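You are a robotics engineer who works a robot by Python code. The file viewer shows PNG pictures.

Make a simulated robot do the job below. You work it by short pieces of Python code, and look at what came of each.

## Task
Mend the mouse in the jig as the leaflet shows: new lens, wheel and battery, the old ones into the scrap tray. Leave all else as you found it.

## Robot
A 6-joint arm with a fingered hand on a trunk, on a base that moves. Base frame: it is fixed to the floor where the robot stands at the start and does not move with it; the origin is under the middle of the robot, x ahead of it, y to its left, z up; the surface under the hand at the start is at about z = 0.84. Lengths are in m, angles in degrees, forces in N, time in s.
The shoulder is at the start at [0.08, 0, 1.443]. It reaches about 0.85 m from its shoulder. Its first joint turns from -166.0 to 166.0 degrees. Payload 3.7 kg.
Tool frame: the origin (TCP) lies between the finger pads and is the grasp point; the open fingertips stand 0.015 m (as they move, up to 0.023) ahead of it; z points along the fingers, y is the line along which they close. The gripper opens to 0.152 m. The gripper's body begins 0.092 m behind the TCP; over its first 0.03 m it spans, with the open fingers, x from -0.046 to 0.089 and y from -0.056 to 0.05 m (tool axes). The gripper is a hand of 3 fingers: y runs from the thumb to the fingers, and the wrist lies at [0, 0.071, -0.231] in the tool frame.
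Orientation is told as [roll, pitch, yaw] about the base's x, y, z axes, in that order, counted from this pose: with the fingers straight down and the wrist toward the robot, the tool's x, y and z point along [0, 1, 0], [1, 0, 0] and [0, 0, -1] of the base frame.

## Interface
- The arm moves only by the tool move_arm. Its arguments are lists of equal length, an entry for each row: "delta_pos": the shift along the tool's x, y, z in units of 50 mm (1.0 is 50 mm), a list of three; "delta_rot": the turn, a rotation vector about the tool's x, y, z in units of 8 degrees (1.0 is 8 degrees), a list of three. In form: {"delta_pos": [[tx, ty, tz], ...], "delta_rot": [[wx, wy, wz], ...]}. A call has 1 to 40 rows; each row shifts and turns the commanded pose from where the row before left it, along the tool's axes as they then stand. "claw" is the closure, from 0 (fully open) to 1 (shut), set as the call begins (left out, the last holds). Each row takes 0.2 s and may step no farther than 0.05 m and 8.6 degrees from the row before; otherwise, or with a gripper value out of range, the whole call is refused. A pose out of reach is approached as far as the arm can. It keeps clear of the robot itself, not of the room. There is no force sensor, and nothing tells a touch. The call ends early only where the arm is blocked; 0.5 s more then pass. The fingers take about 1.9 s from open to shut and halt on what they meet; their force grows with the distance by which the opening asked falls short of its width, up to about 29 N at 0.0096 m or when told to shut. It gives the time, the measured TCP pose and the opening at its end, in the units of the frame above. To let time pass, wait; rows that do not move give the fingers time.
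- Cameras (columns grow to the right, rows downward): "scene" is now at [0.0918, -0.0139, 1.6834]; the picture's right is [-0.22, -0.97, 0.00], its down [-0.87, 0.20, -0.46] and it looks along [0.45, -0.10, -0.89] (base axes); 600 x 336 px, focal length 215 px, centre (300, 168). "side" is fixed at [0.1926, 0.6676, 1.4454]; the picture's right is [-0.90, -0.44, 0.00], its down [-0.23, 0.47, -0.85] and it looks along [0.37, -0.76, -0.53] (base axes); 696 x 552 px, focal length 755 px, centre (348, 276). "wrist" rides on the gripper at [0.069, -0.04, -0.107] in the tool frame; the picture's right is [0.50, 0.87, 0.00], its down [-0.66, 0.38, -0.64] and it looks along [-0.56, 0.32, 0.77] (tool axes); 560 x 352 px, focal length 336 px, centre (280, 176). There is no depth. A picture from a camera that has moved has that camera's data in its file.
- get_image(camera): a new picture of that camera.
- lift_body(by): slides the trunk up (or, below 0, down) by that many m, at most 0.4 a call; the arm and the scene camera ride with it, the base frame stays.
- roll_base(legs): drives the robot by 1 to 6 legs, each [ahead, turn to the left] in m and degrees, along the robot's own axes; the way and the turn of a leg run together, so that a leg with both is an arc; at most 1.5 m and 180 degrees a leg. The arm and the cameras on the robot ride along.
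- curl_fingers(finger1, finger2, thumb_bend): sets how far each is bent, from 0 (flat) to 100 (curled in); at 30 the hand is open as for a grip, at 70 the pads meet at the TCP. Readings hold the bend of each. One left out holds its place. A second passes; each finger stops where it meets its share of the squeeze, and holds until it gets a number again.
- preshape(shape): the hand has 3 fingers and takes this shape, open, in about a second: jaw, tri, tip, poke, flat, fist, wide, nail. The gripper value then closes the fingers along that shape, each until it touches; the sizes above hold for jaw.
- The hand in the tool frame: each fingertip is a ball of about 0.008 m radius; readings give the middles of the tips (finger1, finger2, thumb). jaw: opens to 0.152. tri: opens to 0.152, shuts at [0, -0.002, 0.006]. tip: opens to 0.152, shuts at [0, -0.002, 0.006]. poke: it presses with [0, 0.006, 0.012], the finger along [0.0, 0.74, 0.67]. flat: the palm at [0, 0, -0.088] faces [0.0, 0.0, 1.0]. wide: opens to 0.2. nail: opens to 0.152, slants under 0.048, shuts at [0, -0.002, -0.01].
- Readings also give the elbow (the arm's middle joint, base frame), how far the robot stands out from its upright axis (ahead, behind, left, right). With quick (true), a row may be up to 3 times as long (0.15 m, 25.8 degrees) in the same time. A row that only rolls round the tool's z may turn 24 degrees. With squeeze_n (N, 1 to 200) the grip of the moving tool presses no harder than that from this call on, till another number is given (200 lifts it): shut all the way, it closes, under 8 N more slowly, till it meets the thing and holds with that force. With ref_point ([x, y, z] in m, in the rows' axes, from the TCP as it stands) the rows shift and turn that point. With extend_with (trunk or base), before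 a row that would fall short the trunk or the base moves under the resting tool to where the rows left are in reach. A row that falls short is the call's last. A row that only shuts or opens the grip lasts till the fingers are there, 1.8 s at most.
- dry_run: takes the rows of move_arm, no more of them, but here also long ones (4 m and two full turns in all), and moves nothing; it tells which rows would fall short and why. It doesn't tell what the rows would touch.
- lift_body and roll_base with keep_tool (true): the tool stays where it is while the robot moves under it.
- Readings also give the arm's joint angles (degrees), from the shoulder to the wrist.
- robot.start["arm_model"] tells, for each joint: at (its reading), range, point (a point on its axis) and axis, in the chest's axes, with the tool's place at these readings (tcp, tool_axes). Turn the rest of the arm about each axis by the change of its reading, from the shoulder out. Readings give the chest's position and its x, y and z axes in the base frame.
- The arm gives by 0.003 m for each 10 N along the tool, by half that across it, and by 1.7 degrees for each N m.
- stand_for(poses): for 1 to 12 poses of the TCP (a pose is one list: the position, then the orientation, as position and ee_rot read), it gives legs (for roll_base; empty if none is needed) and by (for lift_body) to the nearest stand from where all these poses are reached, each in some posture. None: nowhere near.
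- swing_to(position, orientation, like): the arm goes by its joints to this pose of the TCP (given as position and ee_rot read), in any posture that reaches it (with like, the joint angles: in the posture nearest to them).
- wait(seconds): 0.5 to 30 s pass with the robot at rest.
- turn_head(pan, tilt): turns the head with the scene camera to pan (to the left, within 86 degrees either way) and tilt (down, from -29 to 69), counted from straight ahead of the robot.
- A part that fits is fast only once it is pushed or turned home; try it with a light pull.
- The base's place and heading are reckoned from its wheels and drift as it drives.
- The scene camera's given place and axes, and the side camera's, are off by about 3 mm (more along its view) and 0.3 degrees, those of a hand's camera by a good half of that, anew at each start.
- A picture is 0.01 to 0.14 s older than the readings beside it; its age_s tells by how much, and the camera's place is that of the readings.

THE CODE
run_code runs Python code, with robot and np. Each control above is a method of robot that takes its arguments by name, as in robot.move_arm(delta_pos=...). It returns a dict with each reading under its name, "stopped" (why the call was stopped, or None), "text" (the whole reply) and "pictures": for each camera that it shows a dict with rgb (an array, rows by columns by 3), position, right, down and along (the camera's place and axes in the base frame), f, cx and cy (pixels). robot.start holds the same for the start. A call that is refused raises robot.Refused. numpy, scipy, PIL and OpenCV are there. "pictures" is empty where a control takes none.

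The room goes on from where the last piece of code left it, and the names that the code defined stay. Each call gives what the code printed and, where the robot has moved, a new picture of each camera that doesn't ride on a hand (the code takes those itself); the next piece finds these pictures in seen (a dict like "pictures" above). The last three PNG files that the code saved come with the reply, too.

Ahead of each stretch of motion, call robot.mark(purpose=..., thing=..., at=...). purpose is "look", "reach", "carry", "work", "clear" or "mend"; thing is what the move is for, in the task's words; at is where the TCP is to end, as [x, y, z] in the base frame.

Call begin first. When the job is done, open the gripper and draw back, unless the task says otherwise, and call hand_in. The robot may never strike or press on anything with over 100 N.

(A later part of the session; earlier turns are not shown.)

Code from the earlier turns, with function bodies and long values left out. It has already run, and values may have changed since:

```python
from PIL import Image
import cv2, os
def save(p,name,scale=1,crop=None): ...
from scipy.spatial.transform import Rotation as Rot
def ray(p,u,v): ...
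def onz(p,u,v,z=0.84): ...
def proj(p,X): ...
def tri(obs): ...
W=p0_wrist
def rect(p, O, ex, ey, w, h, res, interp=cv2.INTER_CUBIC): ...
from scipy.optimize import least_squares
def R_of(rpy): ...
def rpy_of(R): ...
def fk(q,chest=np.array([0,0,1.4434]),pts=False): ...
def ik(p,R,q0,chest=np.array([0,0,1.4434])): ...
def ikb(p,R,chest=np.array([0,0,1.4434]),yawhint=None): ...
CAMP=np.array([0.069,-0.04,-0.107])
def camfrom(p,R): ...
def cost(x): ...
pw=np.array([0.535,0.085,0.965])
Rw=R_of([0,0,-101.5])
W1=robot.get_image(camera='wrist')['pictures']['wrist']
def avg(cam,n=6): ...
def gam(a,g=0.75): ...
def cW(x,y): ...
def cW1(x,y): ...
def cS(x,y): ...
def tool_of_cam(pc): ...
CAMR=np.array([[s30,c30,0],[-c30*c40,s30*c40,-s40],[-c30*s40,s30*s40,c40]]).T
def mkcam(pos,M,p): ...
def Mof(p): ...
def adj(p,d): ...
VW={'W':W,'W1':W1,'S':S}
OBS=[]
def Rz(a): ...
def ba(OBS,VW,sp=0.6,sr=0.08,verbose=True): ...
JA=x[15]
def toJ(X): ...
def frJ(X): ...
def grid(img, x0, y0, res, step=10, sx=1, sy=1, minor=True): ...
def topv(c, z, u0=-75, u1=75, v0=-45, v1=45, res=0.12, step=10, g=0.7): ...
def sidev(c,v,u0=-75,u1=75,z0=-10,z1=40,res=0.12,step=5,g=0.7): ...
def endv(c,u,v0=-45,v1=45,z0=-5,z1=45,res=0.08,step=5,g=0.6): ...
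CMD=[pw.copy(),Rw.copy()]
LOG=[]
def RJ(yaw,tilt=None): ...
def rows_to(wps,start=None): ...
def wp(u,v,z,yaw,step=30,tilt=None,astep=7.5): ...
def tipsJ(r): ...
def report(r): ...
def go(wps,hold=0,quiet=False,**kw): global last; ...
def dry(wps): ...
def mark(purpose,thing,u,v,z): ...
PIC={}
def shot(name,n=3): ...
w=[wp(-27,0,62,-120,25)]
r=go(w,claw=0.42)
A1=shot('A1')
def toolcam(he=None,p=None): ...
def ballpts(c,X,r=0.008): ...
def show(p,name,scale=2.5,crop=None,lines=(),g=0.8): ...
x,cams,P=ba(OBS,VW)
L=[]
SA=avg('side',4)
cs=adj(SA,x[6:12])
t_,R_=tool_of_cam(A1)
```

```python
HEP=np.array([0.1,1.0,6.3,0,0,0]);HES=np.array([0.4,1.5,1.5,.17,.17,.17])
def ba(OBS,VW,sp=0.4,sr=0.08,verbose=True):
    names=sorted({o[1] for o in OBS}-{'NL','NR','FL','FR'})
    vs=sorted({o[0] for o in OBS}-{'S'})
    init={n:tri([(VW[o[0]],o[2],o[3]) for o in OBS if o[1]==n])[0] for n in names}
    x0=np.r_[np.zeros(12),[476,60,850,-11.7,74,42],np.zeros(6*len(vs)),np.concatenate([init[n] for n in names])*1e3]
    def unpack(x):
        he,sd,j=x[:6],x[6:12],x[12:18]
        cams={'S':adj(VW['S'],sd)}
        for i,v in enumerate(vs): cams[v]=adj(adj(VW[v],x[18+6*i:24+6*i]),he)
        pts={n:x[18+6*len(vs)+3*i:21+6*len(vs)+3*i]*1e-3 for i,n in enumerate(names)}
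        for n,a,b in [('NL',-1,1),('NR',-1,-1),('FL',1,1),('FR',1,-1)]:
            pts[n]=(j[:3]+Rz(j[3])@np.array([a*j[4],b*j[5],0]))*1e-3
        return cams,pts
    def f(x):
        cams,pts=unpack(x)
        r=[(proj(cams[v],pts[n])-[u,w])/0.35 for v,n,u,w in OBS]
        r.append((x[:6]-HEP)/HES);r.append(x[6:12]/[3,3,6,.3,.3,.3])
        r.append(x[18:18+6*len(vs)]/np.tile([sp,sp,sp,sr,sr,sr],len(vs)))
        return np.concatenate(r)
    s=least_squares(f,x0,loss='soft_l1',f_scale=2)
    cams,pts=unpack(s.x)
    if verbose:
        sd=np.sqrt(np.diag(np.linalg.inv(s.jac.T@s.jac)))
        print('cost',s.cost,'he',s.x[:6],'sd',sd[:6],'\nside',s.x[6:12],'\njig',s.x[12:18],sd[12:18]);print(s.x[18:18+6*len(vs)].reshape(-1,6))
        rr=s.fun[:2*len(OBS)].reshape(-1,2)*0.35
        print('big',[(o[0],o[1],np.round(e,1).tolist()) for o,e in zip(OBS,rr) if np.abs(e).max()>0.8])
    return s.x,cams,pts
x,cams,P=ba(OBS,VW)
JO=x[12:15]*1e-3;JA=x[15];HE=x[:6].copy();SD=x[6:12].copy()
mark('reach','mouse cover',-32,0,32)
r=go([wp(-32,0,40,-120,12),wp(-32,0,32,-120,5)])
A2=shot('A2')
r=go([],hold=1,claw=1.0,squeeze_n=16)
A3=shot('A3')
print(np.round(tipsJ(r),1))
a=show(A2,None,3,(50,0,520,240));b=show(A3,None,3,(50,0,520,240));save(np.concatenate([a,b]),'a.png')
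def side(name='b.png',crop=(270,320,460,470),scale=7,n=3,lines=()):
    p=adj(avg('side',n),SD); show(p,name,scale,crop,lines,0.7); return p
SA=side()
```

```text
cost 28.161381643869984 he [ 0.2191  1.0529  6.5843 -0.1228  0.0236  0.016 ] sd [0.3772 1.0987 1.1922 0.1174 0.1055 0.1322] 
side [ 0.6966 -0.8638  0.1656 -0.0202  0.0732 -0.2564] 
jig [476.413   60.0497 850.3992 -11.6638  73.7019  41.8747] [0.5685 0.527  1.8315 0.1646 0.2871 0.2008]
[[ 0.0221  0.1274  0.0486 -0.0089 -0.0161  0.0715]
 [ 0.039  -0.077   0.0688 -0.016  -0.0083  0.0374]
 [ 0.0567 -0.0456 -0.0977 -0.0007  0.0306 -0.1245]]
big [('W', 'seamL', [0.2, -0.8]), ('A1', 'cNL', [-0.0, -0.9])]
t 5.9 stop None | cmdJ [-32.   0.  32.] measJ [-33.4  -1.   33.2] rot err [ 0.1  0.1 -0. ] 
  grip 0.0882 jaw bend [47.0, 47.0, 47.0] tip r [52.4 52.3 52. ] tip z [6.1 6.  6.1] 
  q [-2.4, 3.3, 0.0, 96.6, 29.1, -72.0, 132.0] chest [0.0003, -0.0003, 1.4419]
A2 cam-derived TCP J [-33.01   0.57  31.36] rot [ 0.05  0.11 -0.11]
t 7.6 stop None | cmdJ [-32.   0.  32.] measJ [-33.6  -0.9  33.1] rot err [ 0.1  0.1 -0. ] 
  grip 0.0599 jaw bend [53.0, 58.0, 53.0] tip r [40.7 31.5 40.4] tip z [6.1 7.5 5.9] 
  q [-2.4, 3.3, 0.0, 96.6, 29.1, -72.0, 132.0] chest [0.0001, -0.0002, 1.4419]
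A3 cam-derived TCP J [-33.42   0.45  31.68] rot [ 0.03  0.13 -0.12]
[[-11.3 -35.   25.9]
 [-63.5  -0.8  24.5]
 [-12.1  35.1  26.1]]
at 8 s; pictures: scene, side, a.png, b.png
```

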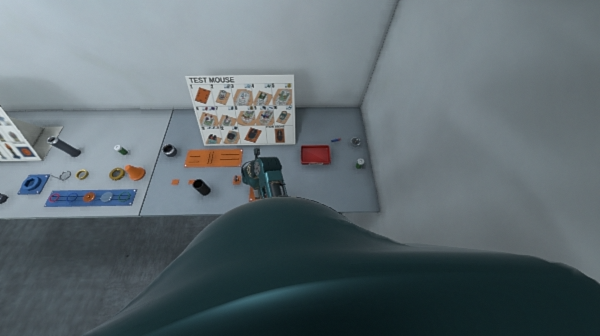

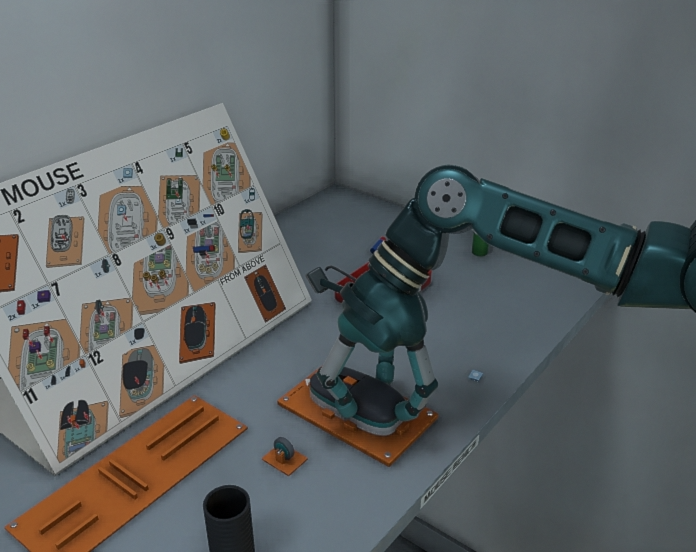

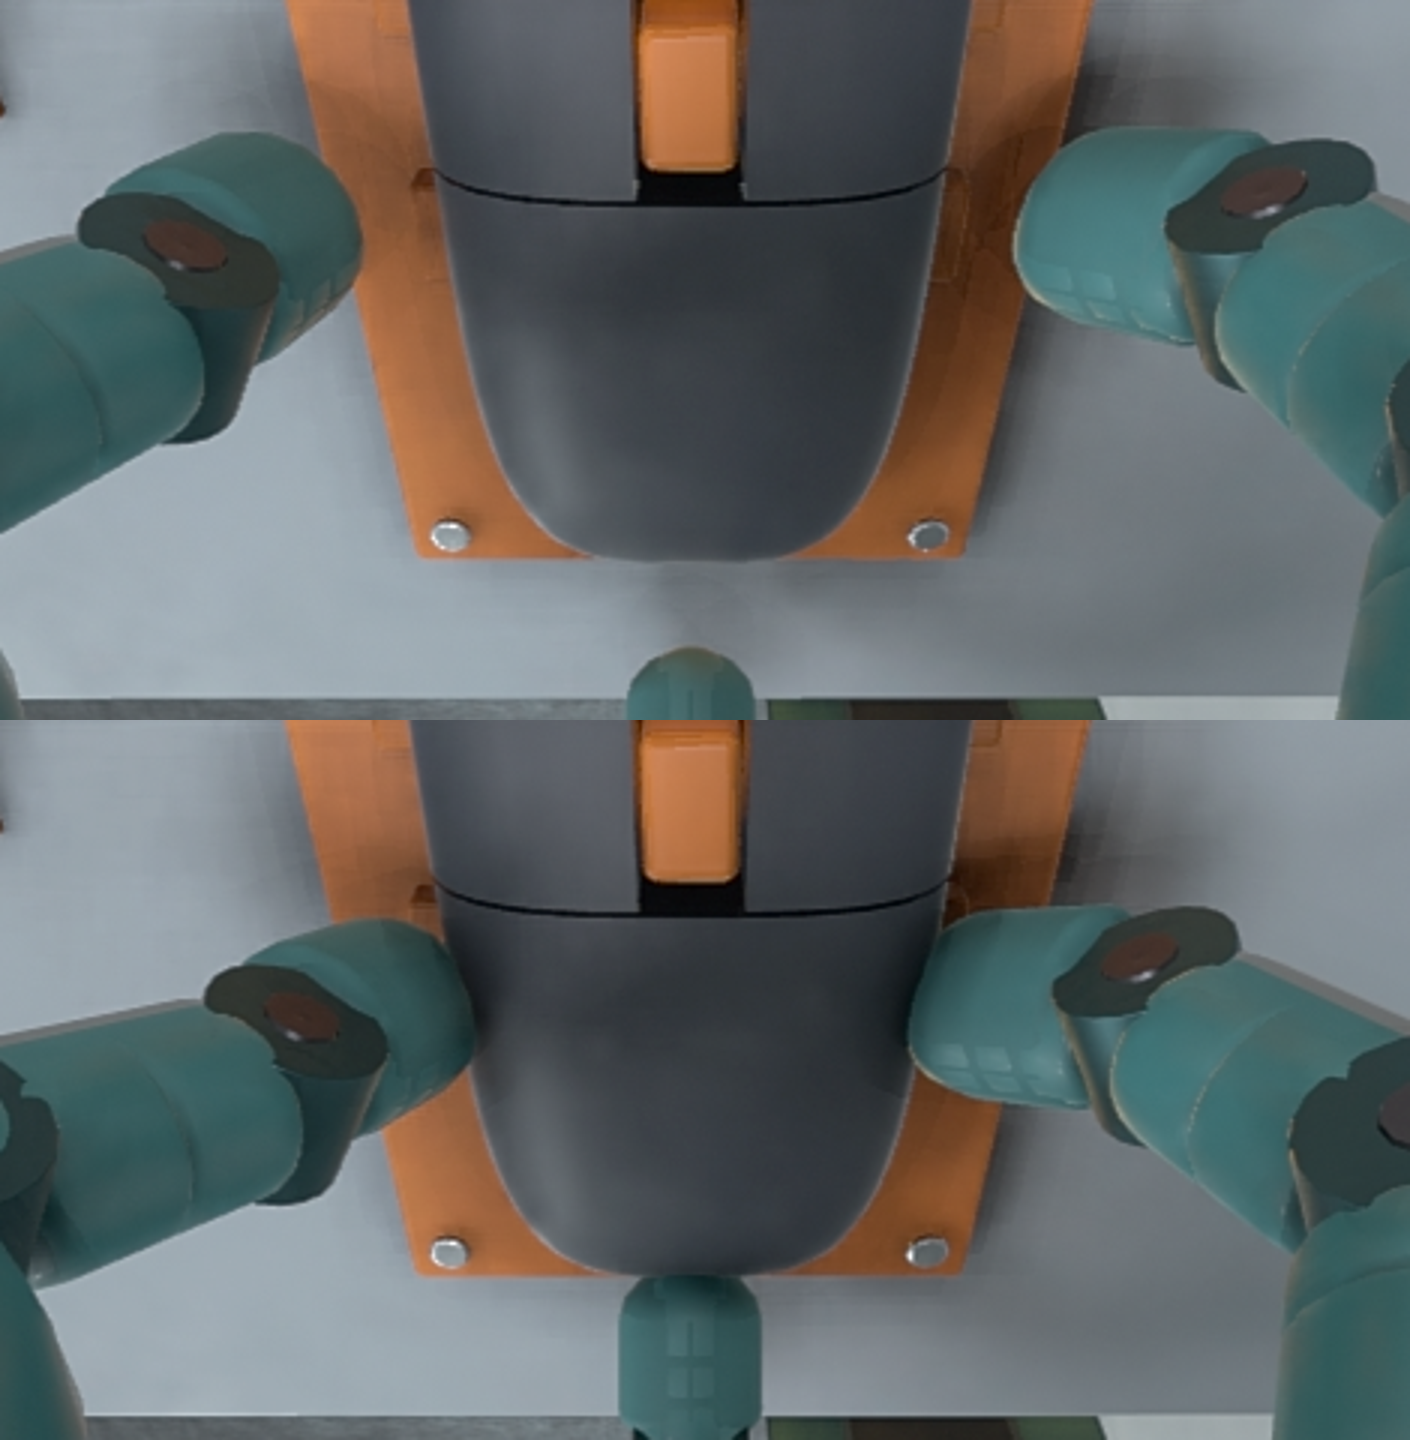

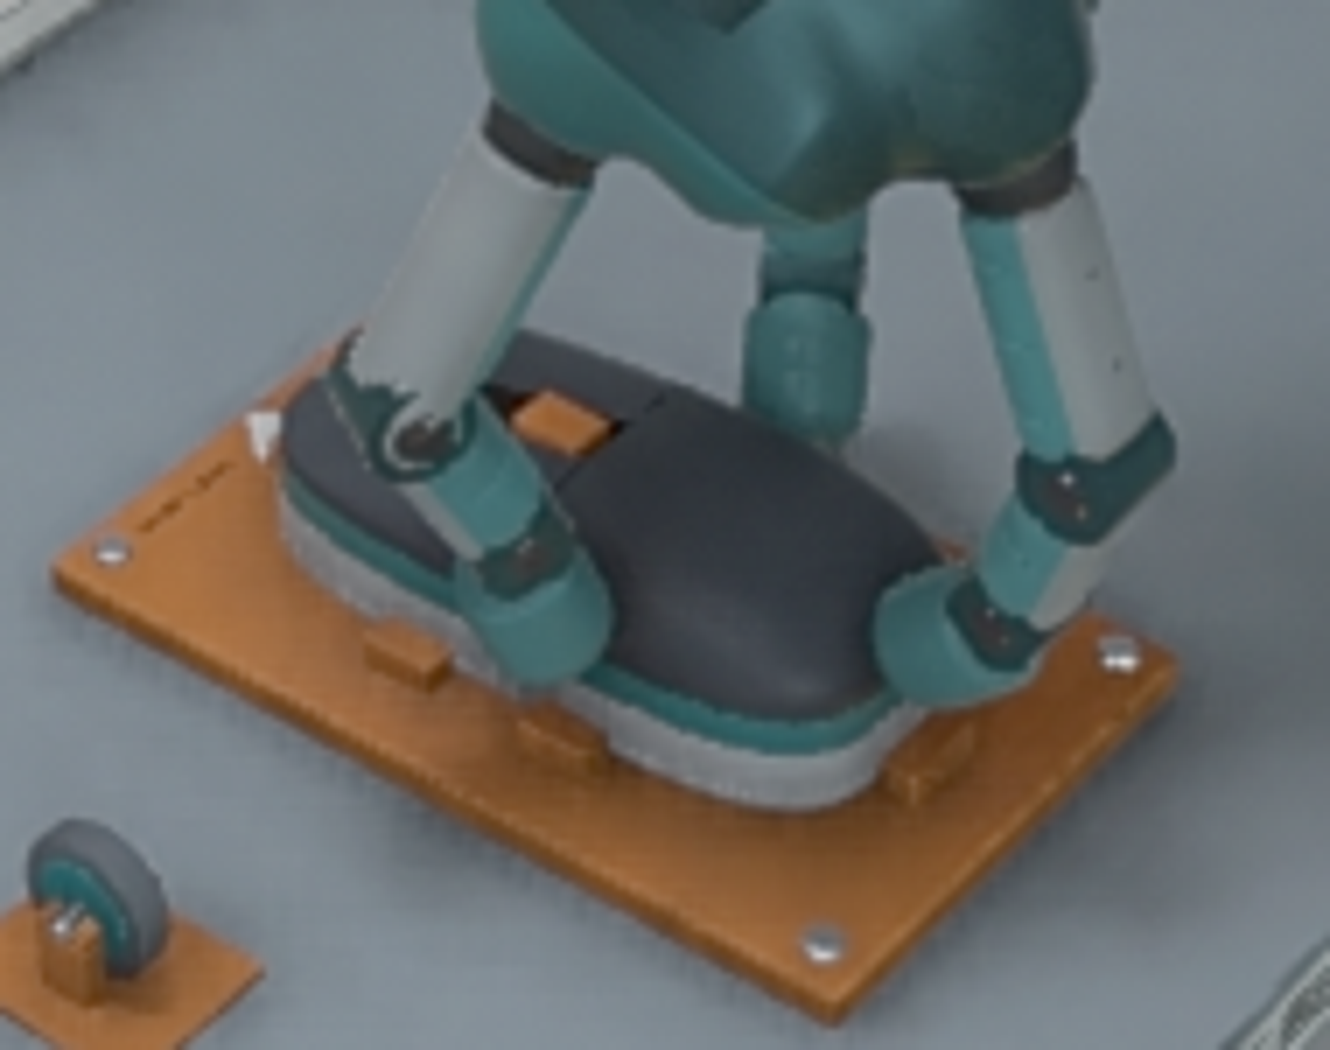

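```python
mark('work','mouse cover',-32,0,42)
r=go([wp(-32,0,42,-120,2)])
A4=shot('A4');print(np.round(tipsJ(r),1))
show(A4,'a.png',3,(50,0,520,260))
SA=side()
```

```text
t 9.7 stop None | cmdJ [-32.   0.  42.] measJ [-31.5  -0.   41.7] rot err [ 0.1  0.  -0. ] 
  grip 0.0472 jaw bend [58.0, 65.0, 57.0] tip r [31.2 20.1 31.2] tip z [5.2 4.  5.2] 
  q [-2.4, 3.4, 0.0, 98.6, 28.7, -73.8, 133.1] chest [0.0002, -0.0005, 1.4419]
A4 cam-derived TCP J [-31.97   0.29  41.46] rot [ 0.03 -0.03 -0.12]
[[-17.1 -27.4  36.8]
 [-52.1   0.   38. ]
 [-16.3  27.   36.8]]
at 10 s; pictures: scene, side, a.png, b.png
```

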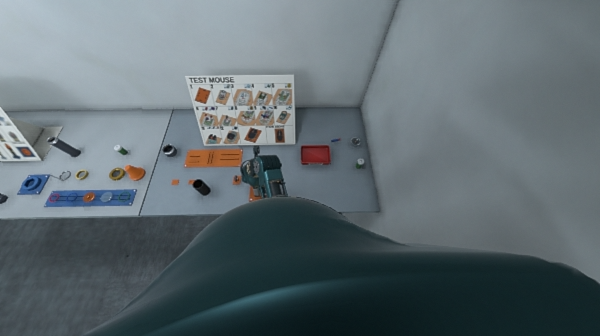

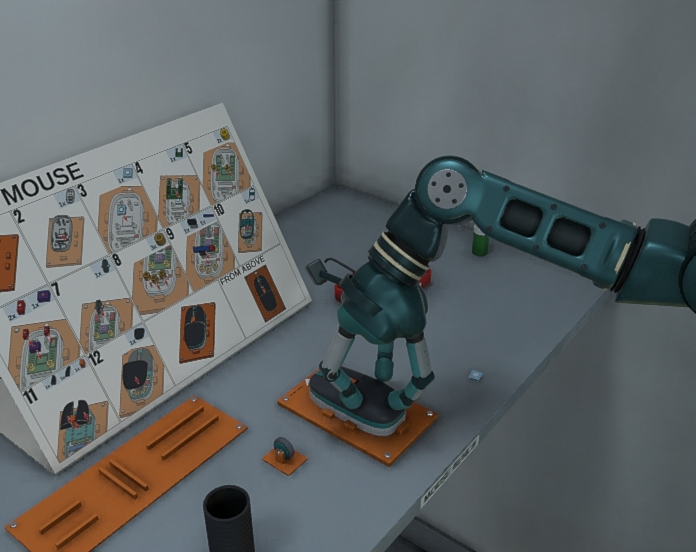

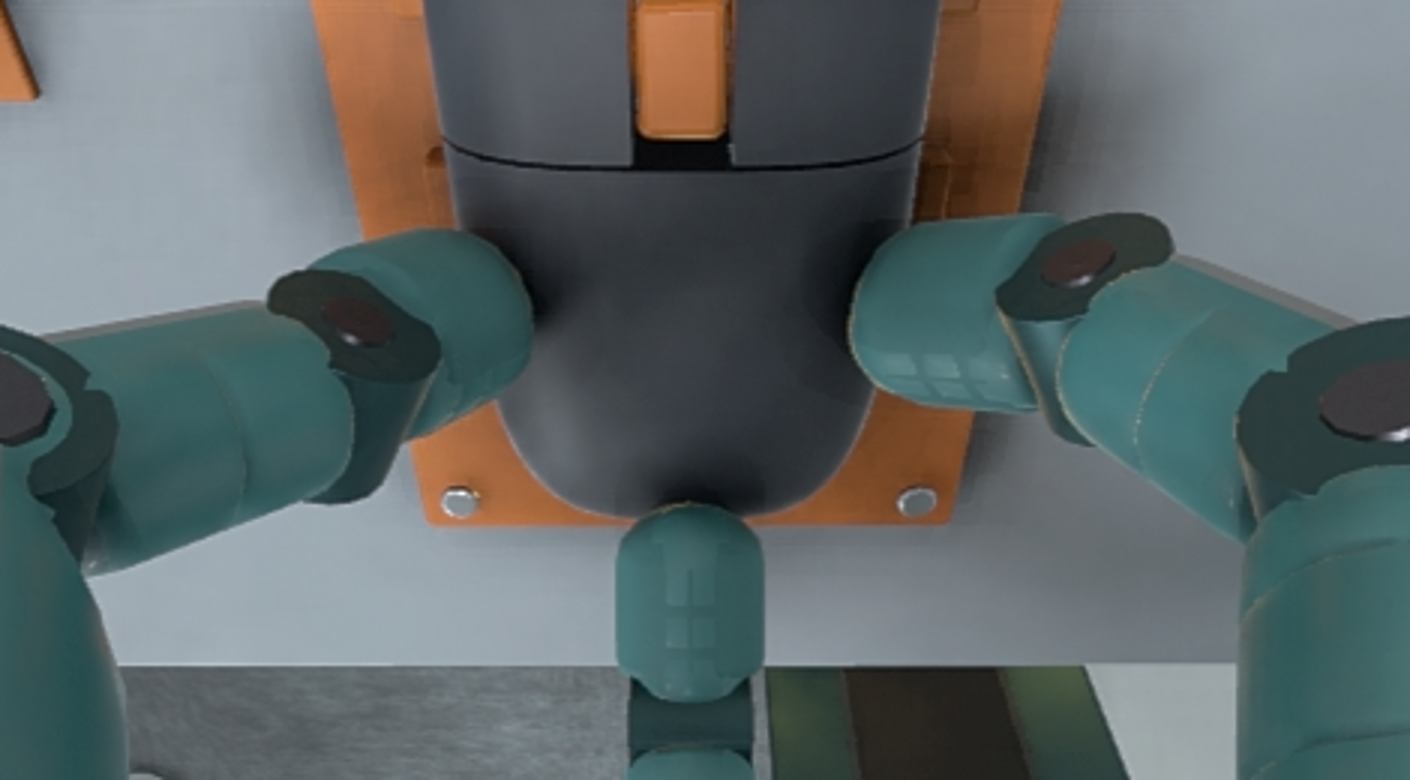

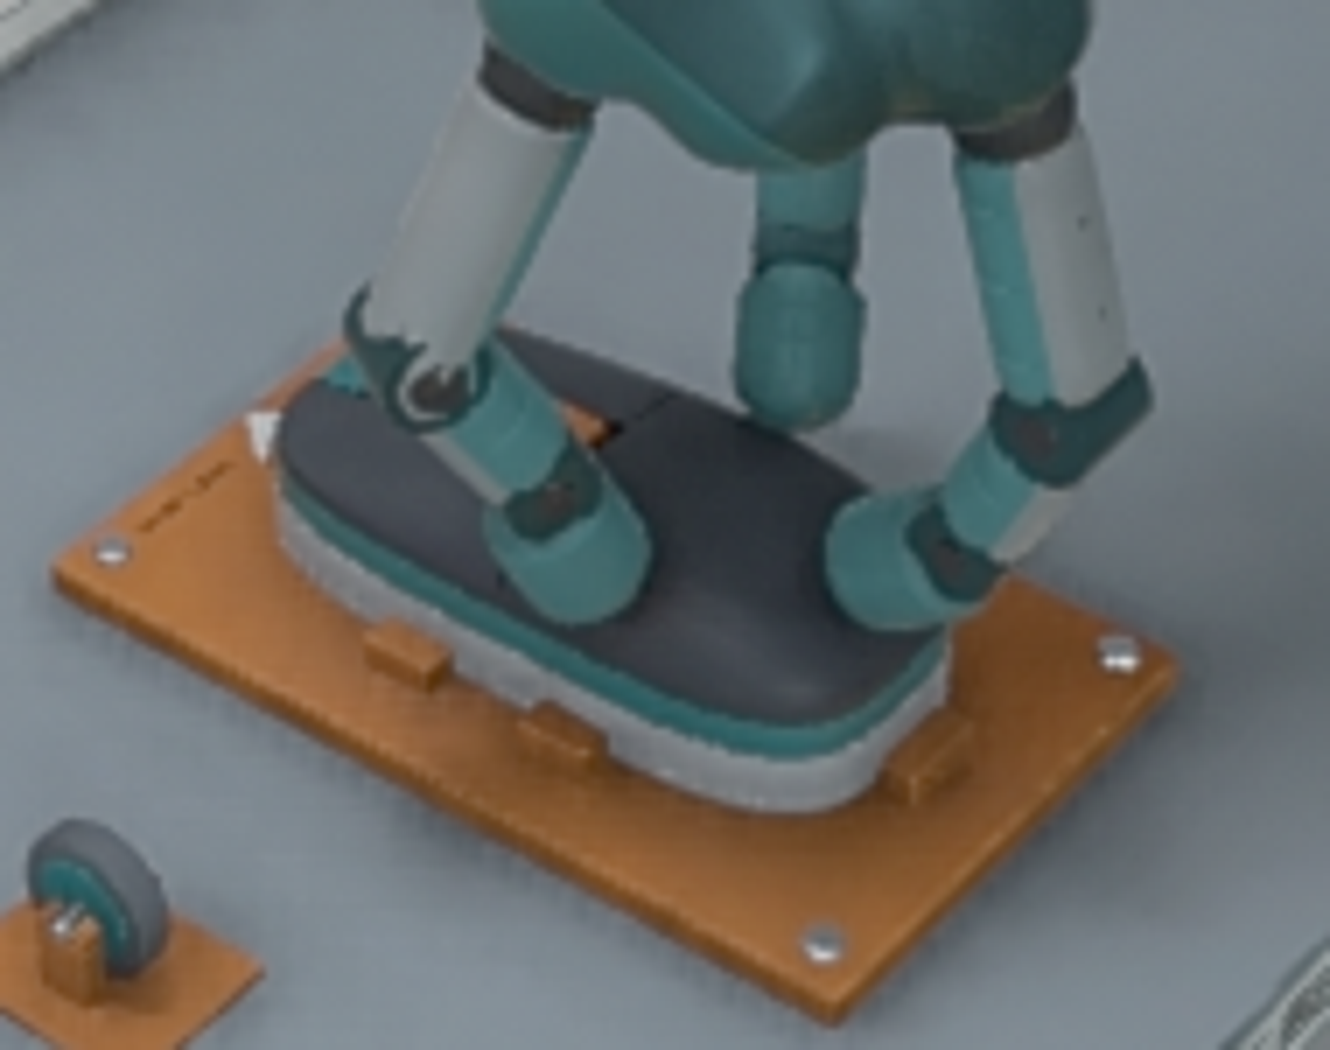

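```python
mark('mend','mouse cover',-32,0,28)
r=go([wp(-32,0,42,-120),wp(-32,0,42,-120),wp(-32,0,28,-120,4)],claw=0.45,squeeze_n=200)
B0=shot('B0',1)
r=go([],hold=1,claw=1.0)
B1=shot('B1');print(np.round(tipsJ(r),1))
SA=side()
mark('work','mouse cover',-32,0,34)
r=go([wp(-32,0,31,-120,1.5)])
B2=shot('B2');print(np.round(tipsJ(r),1))
save(np.concatenate([show(B1,None,3,(50,0,520,240)),show(B2,None,3,(50,0,520,240))]),'a.png')
SB=side('c.png')
```

```text
t 11.9 stop None | cmdJ [-32.   0.  28.] measJ [-32.7  -0.6  28.2] rot err [-0.1  0.1 -0. ] 
  grip 0.083 jaw bend [48.0, 48.0, 48.0] tip r [50.2 49.8 49.6] tip z [6.2 5.8 6.2] 
  q [-2.3, 3.2, 0.0, 95.8, 29.3, -71.3, 131.5] chest [0.0002, -0.0003, 1.4419]
B0 cam-derived TCP J [-34.51   0.42  27.47] rot [ 0.06  0.12 -0.14]
t 13.2 stop None | cmdJ [-32.   0.  28.] measJ [-32.7  -0.7  28.5] rot err [-0.1  0.1 -0. ] 
  grip 0.0647 jaw bend [52.0, 55.0, 52.0] tip r [41.5 36.3 41.3] tip z [7.5 6.  6.1] 
  q [-2.4, 3.2, 0.0, 95.9, 29.2, -71.3, 131.5] chest [0.0001, -0.0004, 1.4419]
B1 cam-derived TCP J [-34.49   0.21  27.7 ] rot [ 0.02  0.07 -0.12]
[[-11.8 -36.2  20.5]
 [-68.3  -0.1  22. ]
 [-11.1  35.6  21.9]]
t 14.1 stop None | cmdJ [-32.   0.  31.] measJ [-34.1   0.4  31.7] rot err [0.  0.  0.1] 
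  grip 0.0571 jaw bend [55.0, 60.0, 54.0] tip r [37.4 27.9 36.8] tip z [4.7 5.2 4.7] 
  q [-2.4, 3.2, 0.0, 96.5, 29.2, -71.9, 131.9] chest [-0.0011, -0.0003, 1.4402]
B2 cam-derived TCP J [-34.54   1.71  30.78] rot [0.13 0.2  0.07]
[[-13.6 -32.6  26.3]
 [-59.9   0.1  25.8]
 [-13.7  31.9  26.3]]
at 14 s; pictures: scene, side, b.png, a.png, c.png
```

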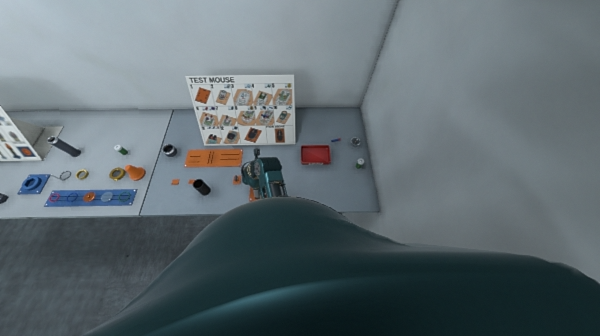

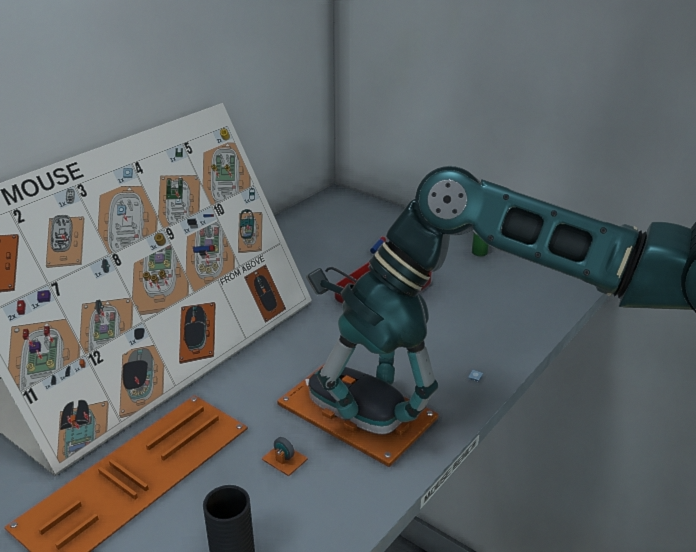

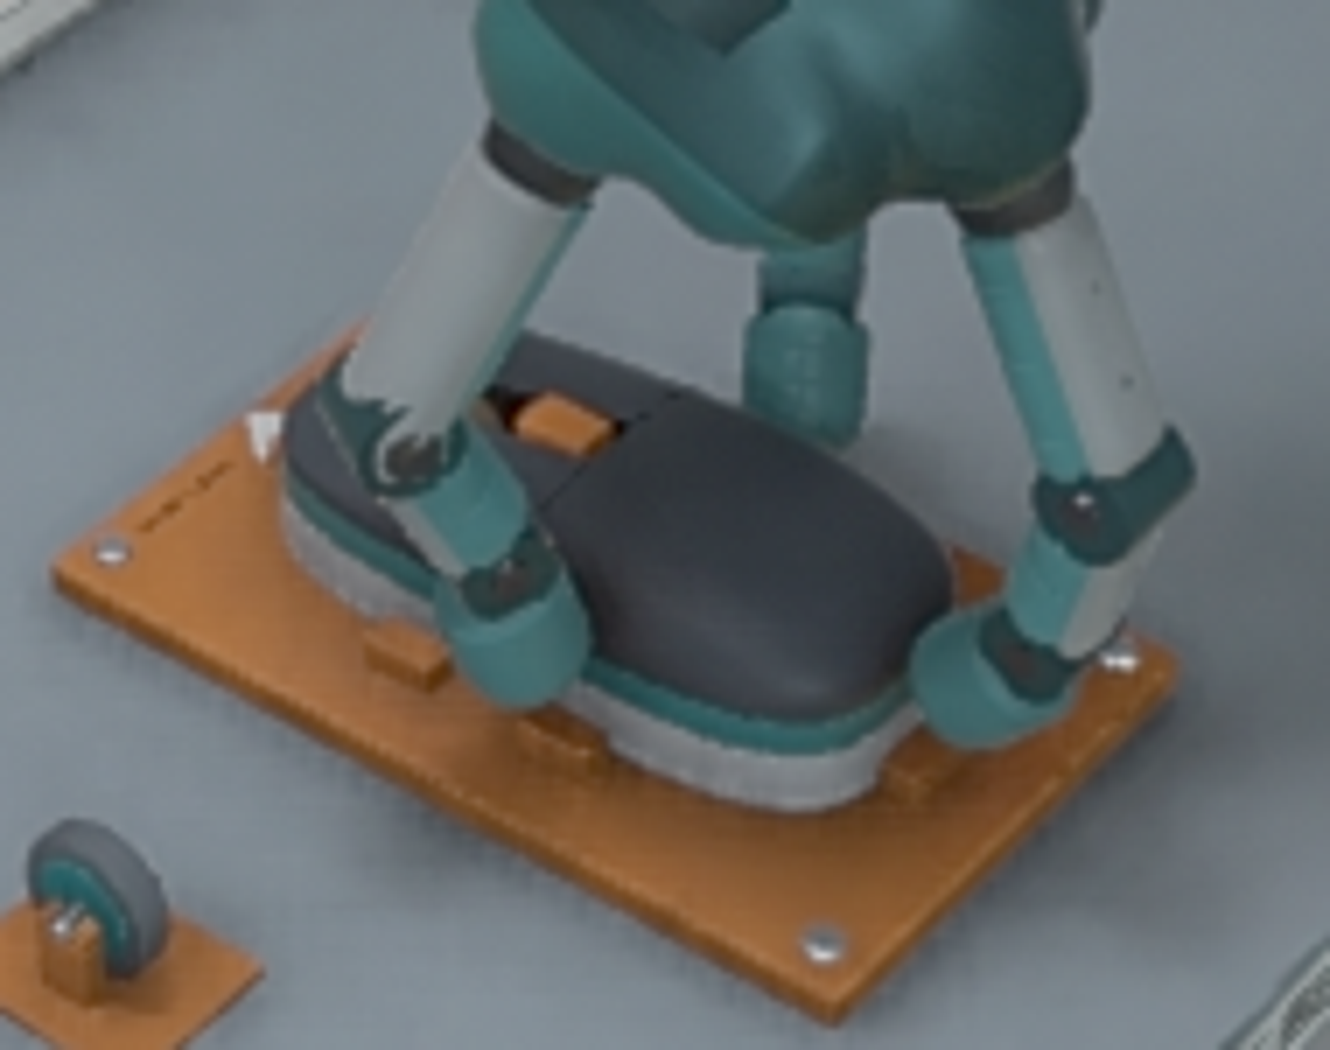

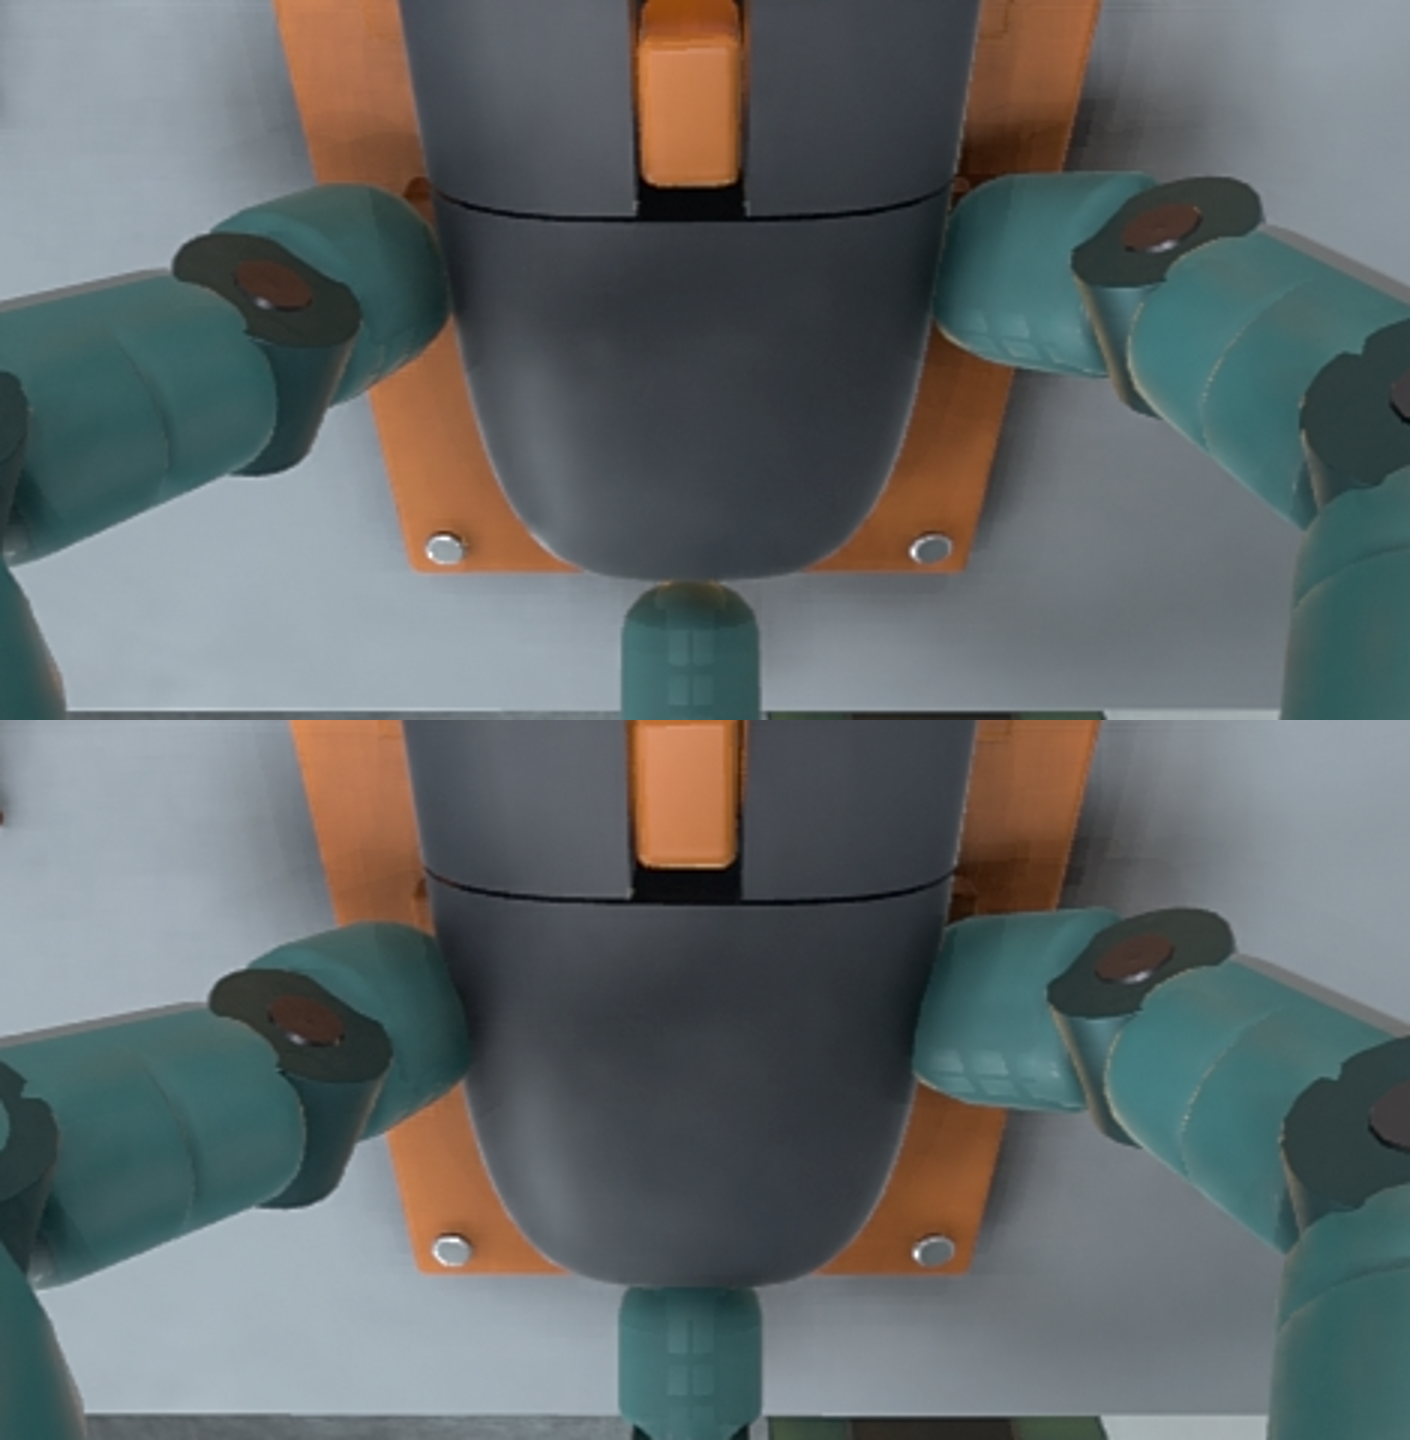

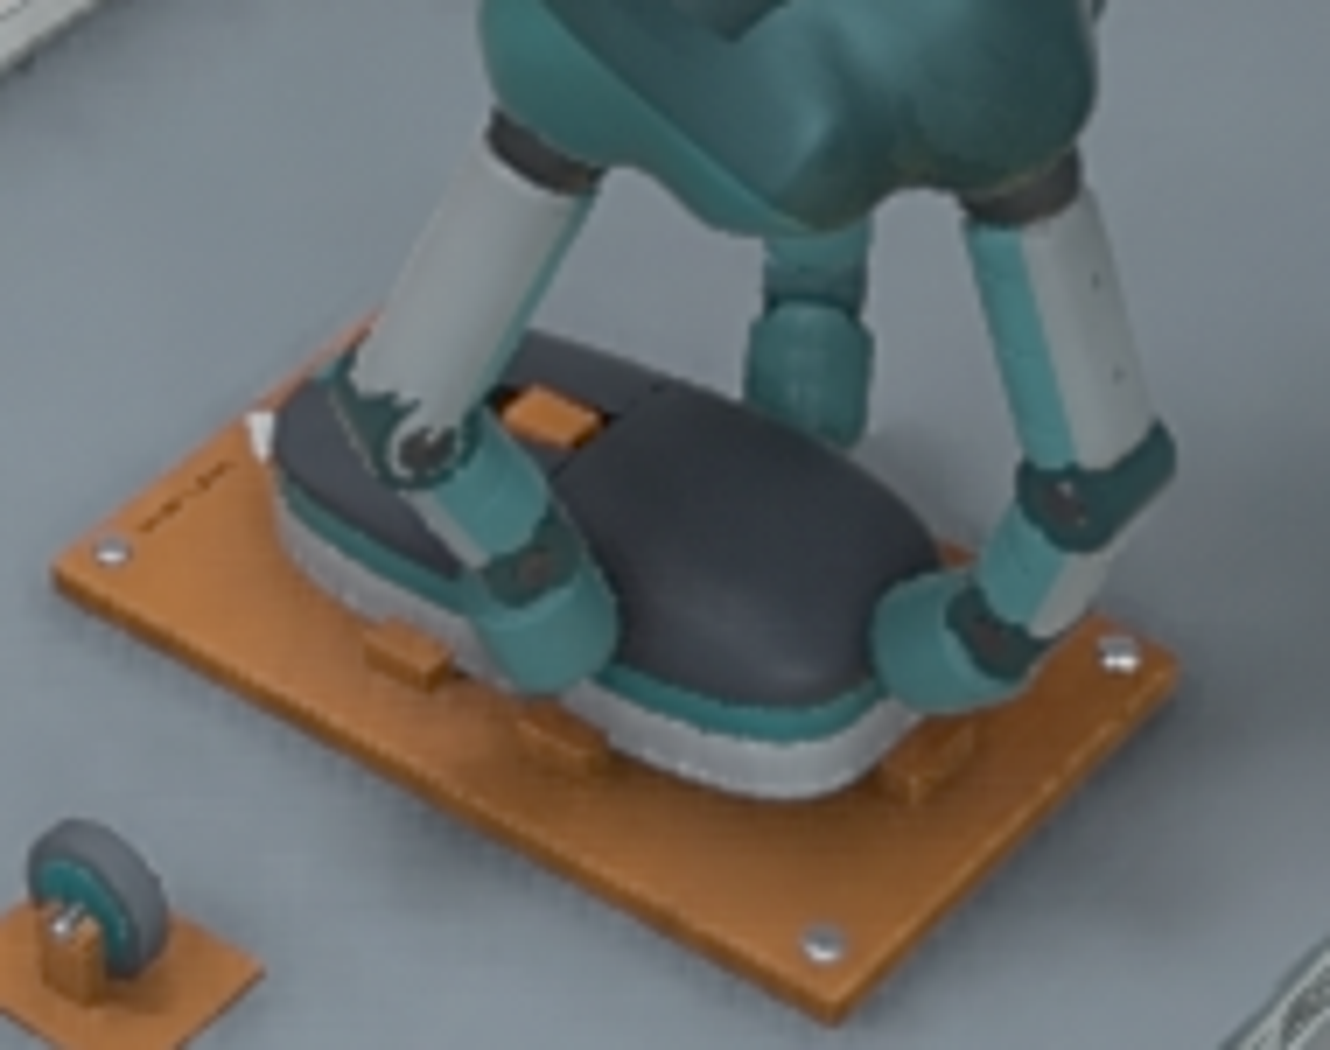

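```python
from scipy.ndimage import map_coordinates, gaussian_filter
def samp(img,uv): return map_coordinates(img,[uv[...,1]-0.5,uv[...,0]-0.5],order=1,mode='nearest')
def orange(p):
    a=p['rgb'].astype(float); return (a[...,0]-a[...,2])/(a.sum(-1)+30)
def masks(p):
    a=p['rgb'].astype(float); teal=((a[...,1]-a[...,0])>14)&((a[...,2]-a[...,0])>8)&((a[...,1]-a[...,2])>-12)
    return cv2.dilate(teal.astype(np.uint8),np.ones((5,5)))>0
def screw_uv(p,c,X,rad=3.2e-3):
    uv=proj(c,X);D=(X-c['position'])@c['along'];rp=rad*c['f']/D
    h,w=p['rgb'].shape[:2]
    if not(rp+4<uv[0]<w-rp-4 and rp+4<uv[1]<h-rp-4): return None
    o=orange(p);yy,xx=np.mgrid[:h,:w];xx=xx+.5;yy=yy+.5
    for it in range(4):
        d=np.hypot(xx-uv[0],yy-uv[1]);ring=(d>rp*1.45)&(d<rp*1.45+1.5);m=d<rp*1.45
        bg=np.median(o[ring])
        if bg<0.2: return None
        wgt=np.clip((bg-o[m])/bg*1.25-0.15,0,1)
        if wgt.sum()<rp*rp: return None
        uv=np.array([(xx[m]*wgt).sum(),(yy[m]*wgt).sum()])/wgt.sum()
    if np.percentile(o[ring],12)<0.16: return None
    return uv
def edge_pts(p,c,A,B,out,n=30,rng=4,thr=0.17):
    # orange inside, grey outside ; returns 3D pts, uv found, normals
    o=orange(p);tm=masks(p).astype(float);h,w=o.shape;res=[]
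    for t in np.linspace(0.06,0.94,n):
        X=A+(B-A)*t;uv=proj(c,X);tg=proj(c,X+(B-A)*1e-3)-uv;tg/=np.linalg.norm(tg);nn=np.array([-tg[1],tg[0]])
        if (proj(c,X+out*1e-3)-uv)@nn<0: nn=-nn
        if not(7<uv[0]<w-7 and 7<uv[1]<h-7): continue
        s=np.arange(-rng-2,rng+2.01,0.25);q=uv+s[:,None]*nn
        if samp(tm,q).max()>0: continue
        pr=np.mean([samp(o,q+k*tg) for k in(-1,0,1)],0)
        a,b=pr[:5].mean(),pr[-5:].mean()
        if a<thr or b>0.05: continue
        i=np.where(pr<(a+b)/2)[0][0]
        if i==0: continue
        e=s[i-1]+0.25*(pr[i-1]-(a+b)/2)/(pr[i-1]-pr[i])
        res.append((X,uv+e*nn,nn))
    return res
JG=dict(a=80.7,b=48.9,zt=-1.2,zb=-6.2,su=73.7,sv=41.87)
def jig_obs(p,c):
    sc=[];ed=[]
    for a in(-1,1):
        for b in(-1,1):
            X=frJ([a*JG['su'],b*JG['sv'],0]);uv=screw_uv(p,c,X)
            if uv is not None: sc.append(((a,b),uv))
    cj=toJ(c['position'])
    for ax,s in[(0,1),(0,-1),(1,1),(1,-1)]:
        lim=JG['a'] if ax==0 else JG['b']
        top=cj[ax]*s<lim
        z=JG['zt'] if top else JG['zb']
        A,B=([s*JG['a'],-JG['b'],z],[s*JG['a'],JG['b'],z]) if ax==0 else ([-JG['a'],s*JG['b'],z],[JG['a'],s*JG['b'],z])
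        out=Rz(JA)[:,ax]*s
        for X,uv,nn in edge_pts(p,c,frJ(A),frJ(B),out): ed.append((ax,s,top,toJ(X)[1-ax],uv,nn))
    return sc,ed
def jig_res(c,sc,ed,JG,fr):
    r=[(proj(c,fr([a*JG['su'],b*JG['sv'],0]))-uv)/0.2 for (a,b),uv in sc]
    if ed:
        X=np.array([[s*JG['a'],t,JG['zt' if top else 'zb']] if ax==0 else [t,s*JG['b'],JG['zt' if top else 'zb']] for ax,s,top,t,uv,nn in ed])
        r.append(((proj(c,fr(X))-np.array([e[4] for e in ed]))*np.array([e[5] for e in ed])).sum(1)/0.5)
    return np.concatenate(r) if r else np.zeros(0)
def cam_of_tool(t,R,p):
    tc=toolcam(HE);M=R@Mof(tc);return mkcam(t+R@tc['position'],M,p)
def locate(name,sr=0.08,sp=2.0,quiet=False):
    p=PIC[name];t0,R0_=p['cmd']
    def pose(x): return t0+Rz(JA)@x[:3]*1e-3,Rot.from_rotvec(Rz(JA)@np.radians(x[3:])).as_matrix()@R0_
    x=np.zeros(6)
    for it in range(3):
        c=cam_of_tool(*pose(x),p);sc,ed=jig_obs(p,c)
        s=least_squares(lambda x:np.r_[jig_res(cam_of_tool(*pose(x),p),sc,ed,JG,frJ),x[:3]/sp,x[3:]/sr],x,loss='soft_l1');x=s.x
    p['tool']=pose(x);p['cam']=cam_of_tool(*pose(x),p);p['jobs']=(sc,ed)
    if not quiet: print(name,'cmd',np.round(toJ(t0),1),'true-cmd',np.round(x[:3],2),'rot',np.round(x[3:],2),'n',len(sc),len(ed),'rms',np.round(np.sqrt(np.mean(s.fun[:-6]**2)),2) if len(s.fun)>6 else None)
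    return p['cam']
for n in ['A1','A2','A3','A4','B0','B1','B2']: locate(n)
```

```text
A1 cmd [-26.7  -0.1  63.3] true-cmd [-1.8   0.22 -2.43] rot [0.02 0.04 0.  ] n 1 48 rms 0.8
A2 cmd [-32.   0.  32.] true-cmd [-2.88  0.37 -1.38] rot [ 0.01  0.03 -0.04] n 0 34 rms 0.41
A3 cmd [-32.   0.  32.] true-cmd [-3.38  0.19 -1.19] rot [-0.01  0.03 -0.05] n 0 27 rms 0.4
A4 cmd [-32.   0.  42.] true-cmd [-2.21  0.05 -1.39] rot [-0.02  0.01 -0.07] n 0 29 rms 0.44
B0 cmd [-32.   0.  28.] true-cmd [-2.87  0.24 -1.13] rot [ 0.01  0.03 -0.04] n 0 30 rms 0.47
B1 cmd [-32.   0.  28.] true-cmd [-2.86  0.09 -0.9 ] rot [ 0.    0.03 -0.06] n 0 30 rms 0.38
B2 cmd [-32.   0.  31.] true-cmd [-4.37  1.   -0.93] rot [ 0.02  0.02 -0.  ] n 0 26 rms 0.46
at 14 s; pictures: none, as the robot has not moved
```

```python
def screw_uv(p,c,X):
    o=orange(p);h,w=o.shape;tm=masks(p).astype(float)
    g=np.arange(-5.2,5.21,0.2);U,V=np.meshgrid(g,g);d=np.hypot(U,V);A=Rz(JA)
    X=X.copy()
    for it in range(5):
        Q=X+(U[...,None]*A[:,0]+V[...,None]*A[:,1])*1e-3;uv=proj(c,Q)
        ring=(d>4.3)&(d<5.0);m=d<4.6
        if uv[m][:,0].min()<0 or uv[m][:,0].max()>w or uv[m][:,1].min()<0 or uv[m][:,1].max()>h: return None
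        s=samp(o,uv);bg=np.percentile(s[ring],60)
        if bg<0.15: return None
        wg=np.clip((bg-s[m])/bg*1.6-0.3,0,1)
        if wg.sum()*0.04<12: return None
        X=X+((U[m]*wg).sum()*A[:,0]+(V[m]*wg).sum()*A[:,1])/wg.sum()*1e-3
    if np.percentile(s[ring],8)<0.45*bg or wg.sum()*0.04>45: return None
    return proj(c,X)
def edge_pts(p,c,A,B,out,n=50,rng=2.5,thr=0.15):
    o=orange(p);tm=masks(p).astype(float);h,w=o.shape;res=[]
    for t in np.linspace(0.03,0.97,n):
        X=A+(B-A)*t
        if (X-c['position'])@c['along']<0.02: continue
        uv=proj(c,X);tg=proj(c,X+(B-A)*1e-3)-uv;tg/=np.linalg.norm(tg);nn=np.array([-tg[1],tg[0]])
        if (proj(c,X+out*1e-3)-uv)@nn<0: nn=-nn
        if not(5<uv[0]<w-5 and 5<uv[1]<h-5): continue
        s=np.arange(-rng-2,rng+2.01,0.25);q=uv+s[:,None]*nn
        pr=np.mean([samp(o,q+k*tg) for k in(-1,0,1)],0)
        a,b=pr[:5].mean(),pr[-5:].mean()
        if a<thr or b>0.05 or b<-0.09: continue
        i=np.where(pr<(a+b)/2)[0][0]
        if i==0: continue
        e=s[i-1]+0.25*(pr[i-1]-(a+b)/2)/(pr[i-1]-pr[i])
        res.append((X,uv+e*nn,nn))
    return res
W['cmd']=tool_of_cam(W);W1['cmd']=(pw,Rw);PIC['W']=W;PIC['W1']=W1
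def calib(names,sp=0.7,sr=0.07,prior='cam'):
    global JO,JA,HE
    obs={n:jig_obs(PIC[n],locate(n,quiet=True)) for n in names}
    base={n:(tool_of_cam(PIC[n]) if prior=='cam' else PIC[n]['cmd']) for n in names}
    x0=np.r_[HE,JO*1e3,JA,JG['a'],JG['b'],JG['zt'],JG['zb'],JG['su'],JG['sv'],np.zeros(6*len(names))]
    def f(x):
        g=dict(zip(['a','b','zt','zb','su','sv'],x[10:16]));A=Rz(x[9])
        fr=lambda X:(x[6:9]+np.asarray(X,float)@A.T)*1e-3
        tc=toolcam(x[:6]);Mt=Mof(tc);r=[]
        for i,n in enumerate(names):
            d=x[16+6*i:22+6*i];t,R=base[n];t=t+A@d[:3]*1e-3;R=Rot.from_rotvec(A@np.radians(d[3:])).as_matrix()@R
            c=mkcam(t+R@tc['position'],R@Mt,PIC[n]);r+= [jig_res(c,*obs[n],g,fr),d[:3]/sp,d[3:]/sr]
        r.append((x[:6]-HEP)/HES);r.append([(x[12]+1)/0.5,(x[13]-x[12]+5)/1.5])
        return np.concatenate(r)
    s=least_squares(f,x0,loss='soft_l1');x=s.x
    sd=np.sqrt(np.diag(np.linalg.inv(s.jac.T@s.jac)))
    HE=x[:6].copy();JO=x[6:9]*1e-3;JA=x[9];JG.update(dict(zip(['a','b','zt','zb','su','sv'],x[10:16])))
    print('HE',HE,sd[:6],'\nJ',x[6:10],sd[6:10],'\nJG',x[10:16],'cost',s.cost)
    print(x[16:].reshape(-1,6))
NM=['W','W1','A1','A2','A3','A4','B0','B1','B2']
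calib(NM)
for n in NM: locate(n)
```

```text
HE [ 0.3263  0.0062  5.5026 -0.3122  0.0703  0.024 ] [0.4335 1.3721 1.5042 0.0752 0.113  0.1356] 
J [476.987   59.8541 850.0414 -11.6806] [0.6171 0.5177 2.0149 0.1718] 
JG [82.0014 49.9525 -2.6069 -7.2822 74.2735 42.1461] cost 81.49438992643059
[[ 0.0024  0.227  -0.4863  0.0518 -0.0011 -0.0097]
 [ 0.5086  0.2973 -0.6414  0.0402  0.0093  0.0422]
 [ 0.0503  0.4261  0.402  -0.0007  0.0041 -0.0759]
 [-0.6325 -0.0812  0.0361  0.0008  0.0277  0.0239]
 [-0.6215 -0.1644  0.0071 -0.0035  0.0066 -0.0001]
 [-1.1349 -0.0944  0.1537 -0.0296  0.0151 -0.0116]
 [ 0.821  -0.0648  0.0757  0.0178  0.0067  0.0348]
 [ 0.8153  0.0125  0.1058  0.0113  0.003   0.0286]
 [ 0.002  -0.6275  0.1542 -0.0043  0.0085 -0.0653]]
W cmd [ 21.7 207.2 237.5] true-cmd [ 0.03  0.28 -0.54] rot [ 0.04 -0.   -0.01] n 2 150 rms 0.3
W1 cmd [ 51.7  36.4 115. ] true-cmd [-1.38  0.38 -0.26] rot [ 0.   -0.01 -0.2 ] n 3 153 rms 0.29
A1 cmd [-27.3  -0.   63.7] true-cmd [-0.67  0.43 -1.09] rot [-0.01  0.02 -0.08] n 2 91 rms 0.52
A2 cmd [-32.6   0.1  32.4] true-cmd [-1.77  0.54 -0.61] rot [ 0.    0.05 -0.03] n 2 65 rms 0.52
A3 cmd [-32.6   0.1  32.4] true-cmd [-2.21  0.32 -0.34] rot [-0.    0.03 -0.07] n 2 57 rms 0.51
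A4 cmd [-32.6   0.1  42.4] true-cmd [-1.1   0.25 -0.4 ] rot [-0.05  0.01 -0.09] n 2 56 rms 0.48
B0 cmd [-32.6   0.1  28.4] true-cmd [-1.8   0.41 -0.42] rot [ 0.02  0.04 -0.05] n 2 60 rms 0.71
B1 cmd [-32.6   0.1  28.4] true-cmd [-1.73  0.24 -0.18] rot [ 0.01  0.03 -0.04] n 2 55 rms 0.51
B2 cmd [-32.6   0.1  31.4] true-cmd [-0.    1.19 -0.09] rot [ 0.    0.03 -0.04] n 0 37 rms 0.51
at 14 s; pictures: none, as the robot has not moved
```

```python
OFF=np.array([-1.8,0.4,-0.5])
def locate(name,sr=0.08,sp=2.0,quiet=False,tries=((0,0,0),(-2,0,0),(2,0,0),(0,2,0),(0,-2,0),(0,0,2),(0,0,-2))):
    p=PIC[name];t0,R0_=p['cmd']
    def pose(x): return t0+Rz(JA)@x[:3]*1e-3,Rot.from_rotvec(Rz(JA)@np.radians(x[3:])).as_matrix()@R0_
    best=None
    for d in tries:
        x=np.r_[OFF+d,0,0,0];sc,ed=jig_obs(p,cam_of_tool(*pose(x),p));k=len(ed)+20*len(sc)
        if best is None or k>best[0]: best=(k,x)
    x=best[1]
    for it in range(3):
        c=cam_of_tool(*pose(x),p);sc,ed=jig_obs(p,c)
        s=least_squares(lambda x:np.r_[jig_res(cam_of_tool(*pose(x),p),sc,ed,JG,frJ),(x[:3]-OFF)/sp,x[3:]/sr],x,loss='soft_l1');x=s.x
    p['tool']=pose(x);p['cam']=cam_of_tool(*pose(x),p);p['jobs']=(sc,ed);p['off']=x
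    if not quiet: print(name,'cmd',np.round(toJ(t0),1),'true',np.round(toJ(p['tool'][0]),2),'true-cmd',np.round(x[:3],2),'rot',np.round(x[3:],2),'n',len(sc),len(ed),'rms',np.round(np.sqrt(np.mean(s.fun[:-6]**2)),2) if len(s.fun)>6 else None)
    return p['cam']
for n in ['B0','B1','B2']: locate(n)
locate('B2',sr=0.5)
print(LOG[-1][2]['text'])
```

```text
B0 cmd [-32.6   0.1  28.4] true [-34.41   0.47  27.93] true-cmd [-1.81  0.41 -0.42] rot [ 0.02  0.03 -0.05] n 2 60 rms 0.7
B1 cmd [-32.6   0.1  28.4] true [-34.34   0.31  28.17] true-cmd [-1.74  0.24 -0.19] rot [ 0.01  0.03 -0.04] n 2 55 rms 0.51
B2 cmd [-32.6   0.1  31.4] true [-35.88   1.2   31.24] true-cmd [-3.27  1.13 -0.12] rot [0.03 0.03 0.02] n 2 51 rms 0.55
B2 cmd [-32.6   0.1  31.4] true [-35.68   1.1   31.28] true-cmd [-3.08  1.03 -0.08] rot [ 0.13  0.18 -0.  ] n 2 52 rms 0.51
clock: 14.1
position: [0.4431, 0.0673, 0.8821]
ee_rot: [0.0, 0.0, -131.6]
grip_width: 0.0571
shape: jaw
bend: [55.0, 60.0, 54.0]
fingertips: [[0.0322, 0.019, 0.0047], [-0.0242, 0.0138, 0.0052], [-0.0001, -0.0368, 0.0047]]
joint angles: [-2.4, 3.2, 0.0, 96.5, 29.2, -71.9, 131.9]
elbow: [0.1364, 0.0019, 1.1023]
joints allow a turn about the tool's z of: [30.0, -80.0]
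trunk travel left (down, up): [-0.804, 0.036]
robot x, y, heading: [0.0011, -0.0021, 0.0]
stands out: [0.552, 0.268, 0.304, 0.304]
chest position: [-0.0011, -0.0003, 1.4402]
chest axes: [[1.0, 0.0001, 0.0009], [-0.0001, 1.0, -0.0002], [-0.0009, 0.0002, 1.0]]
head pan, tilt: [-12.9, 62.8]
at 14 s; pictures: none, as the robot has not moved
```

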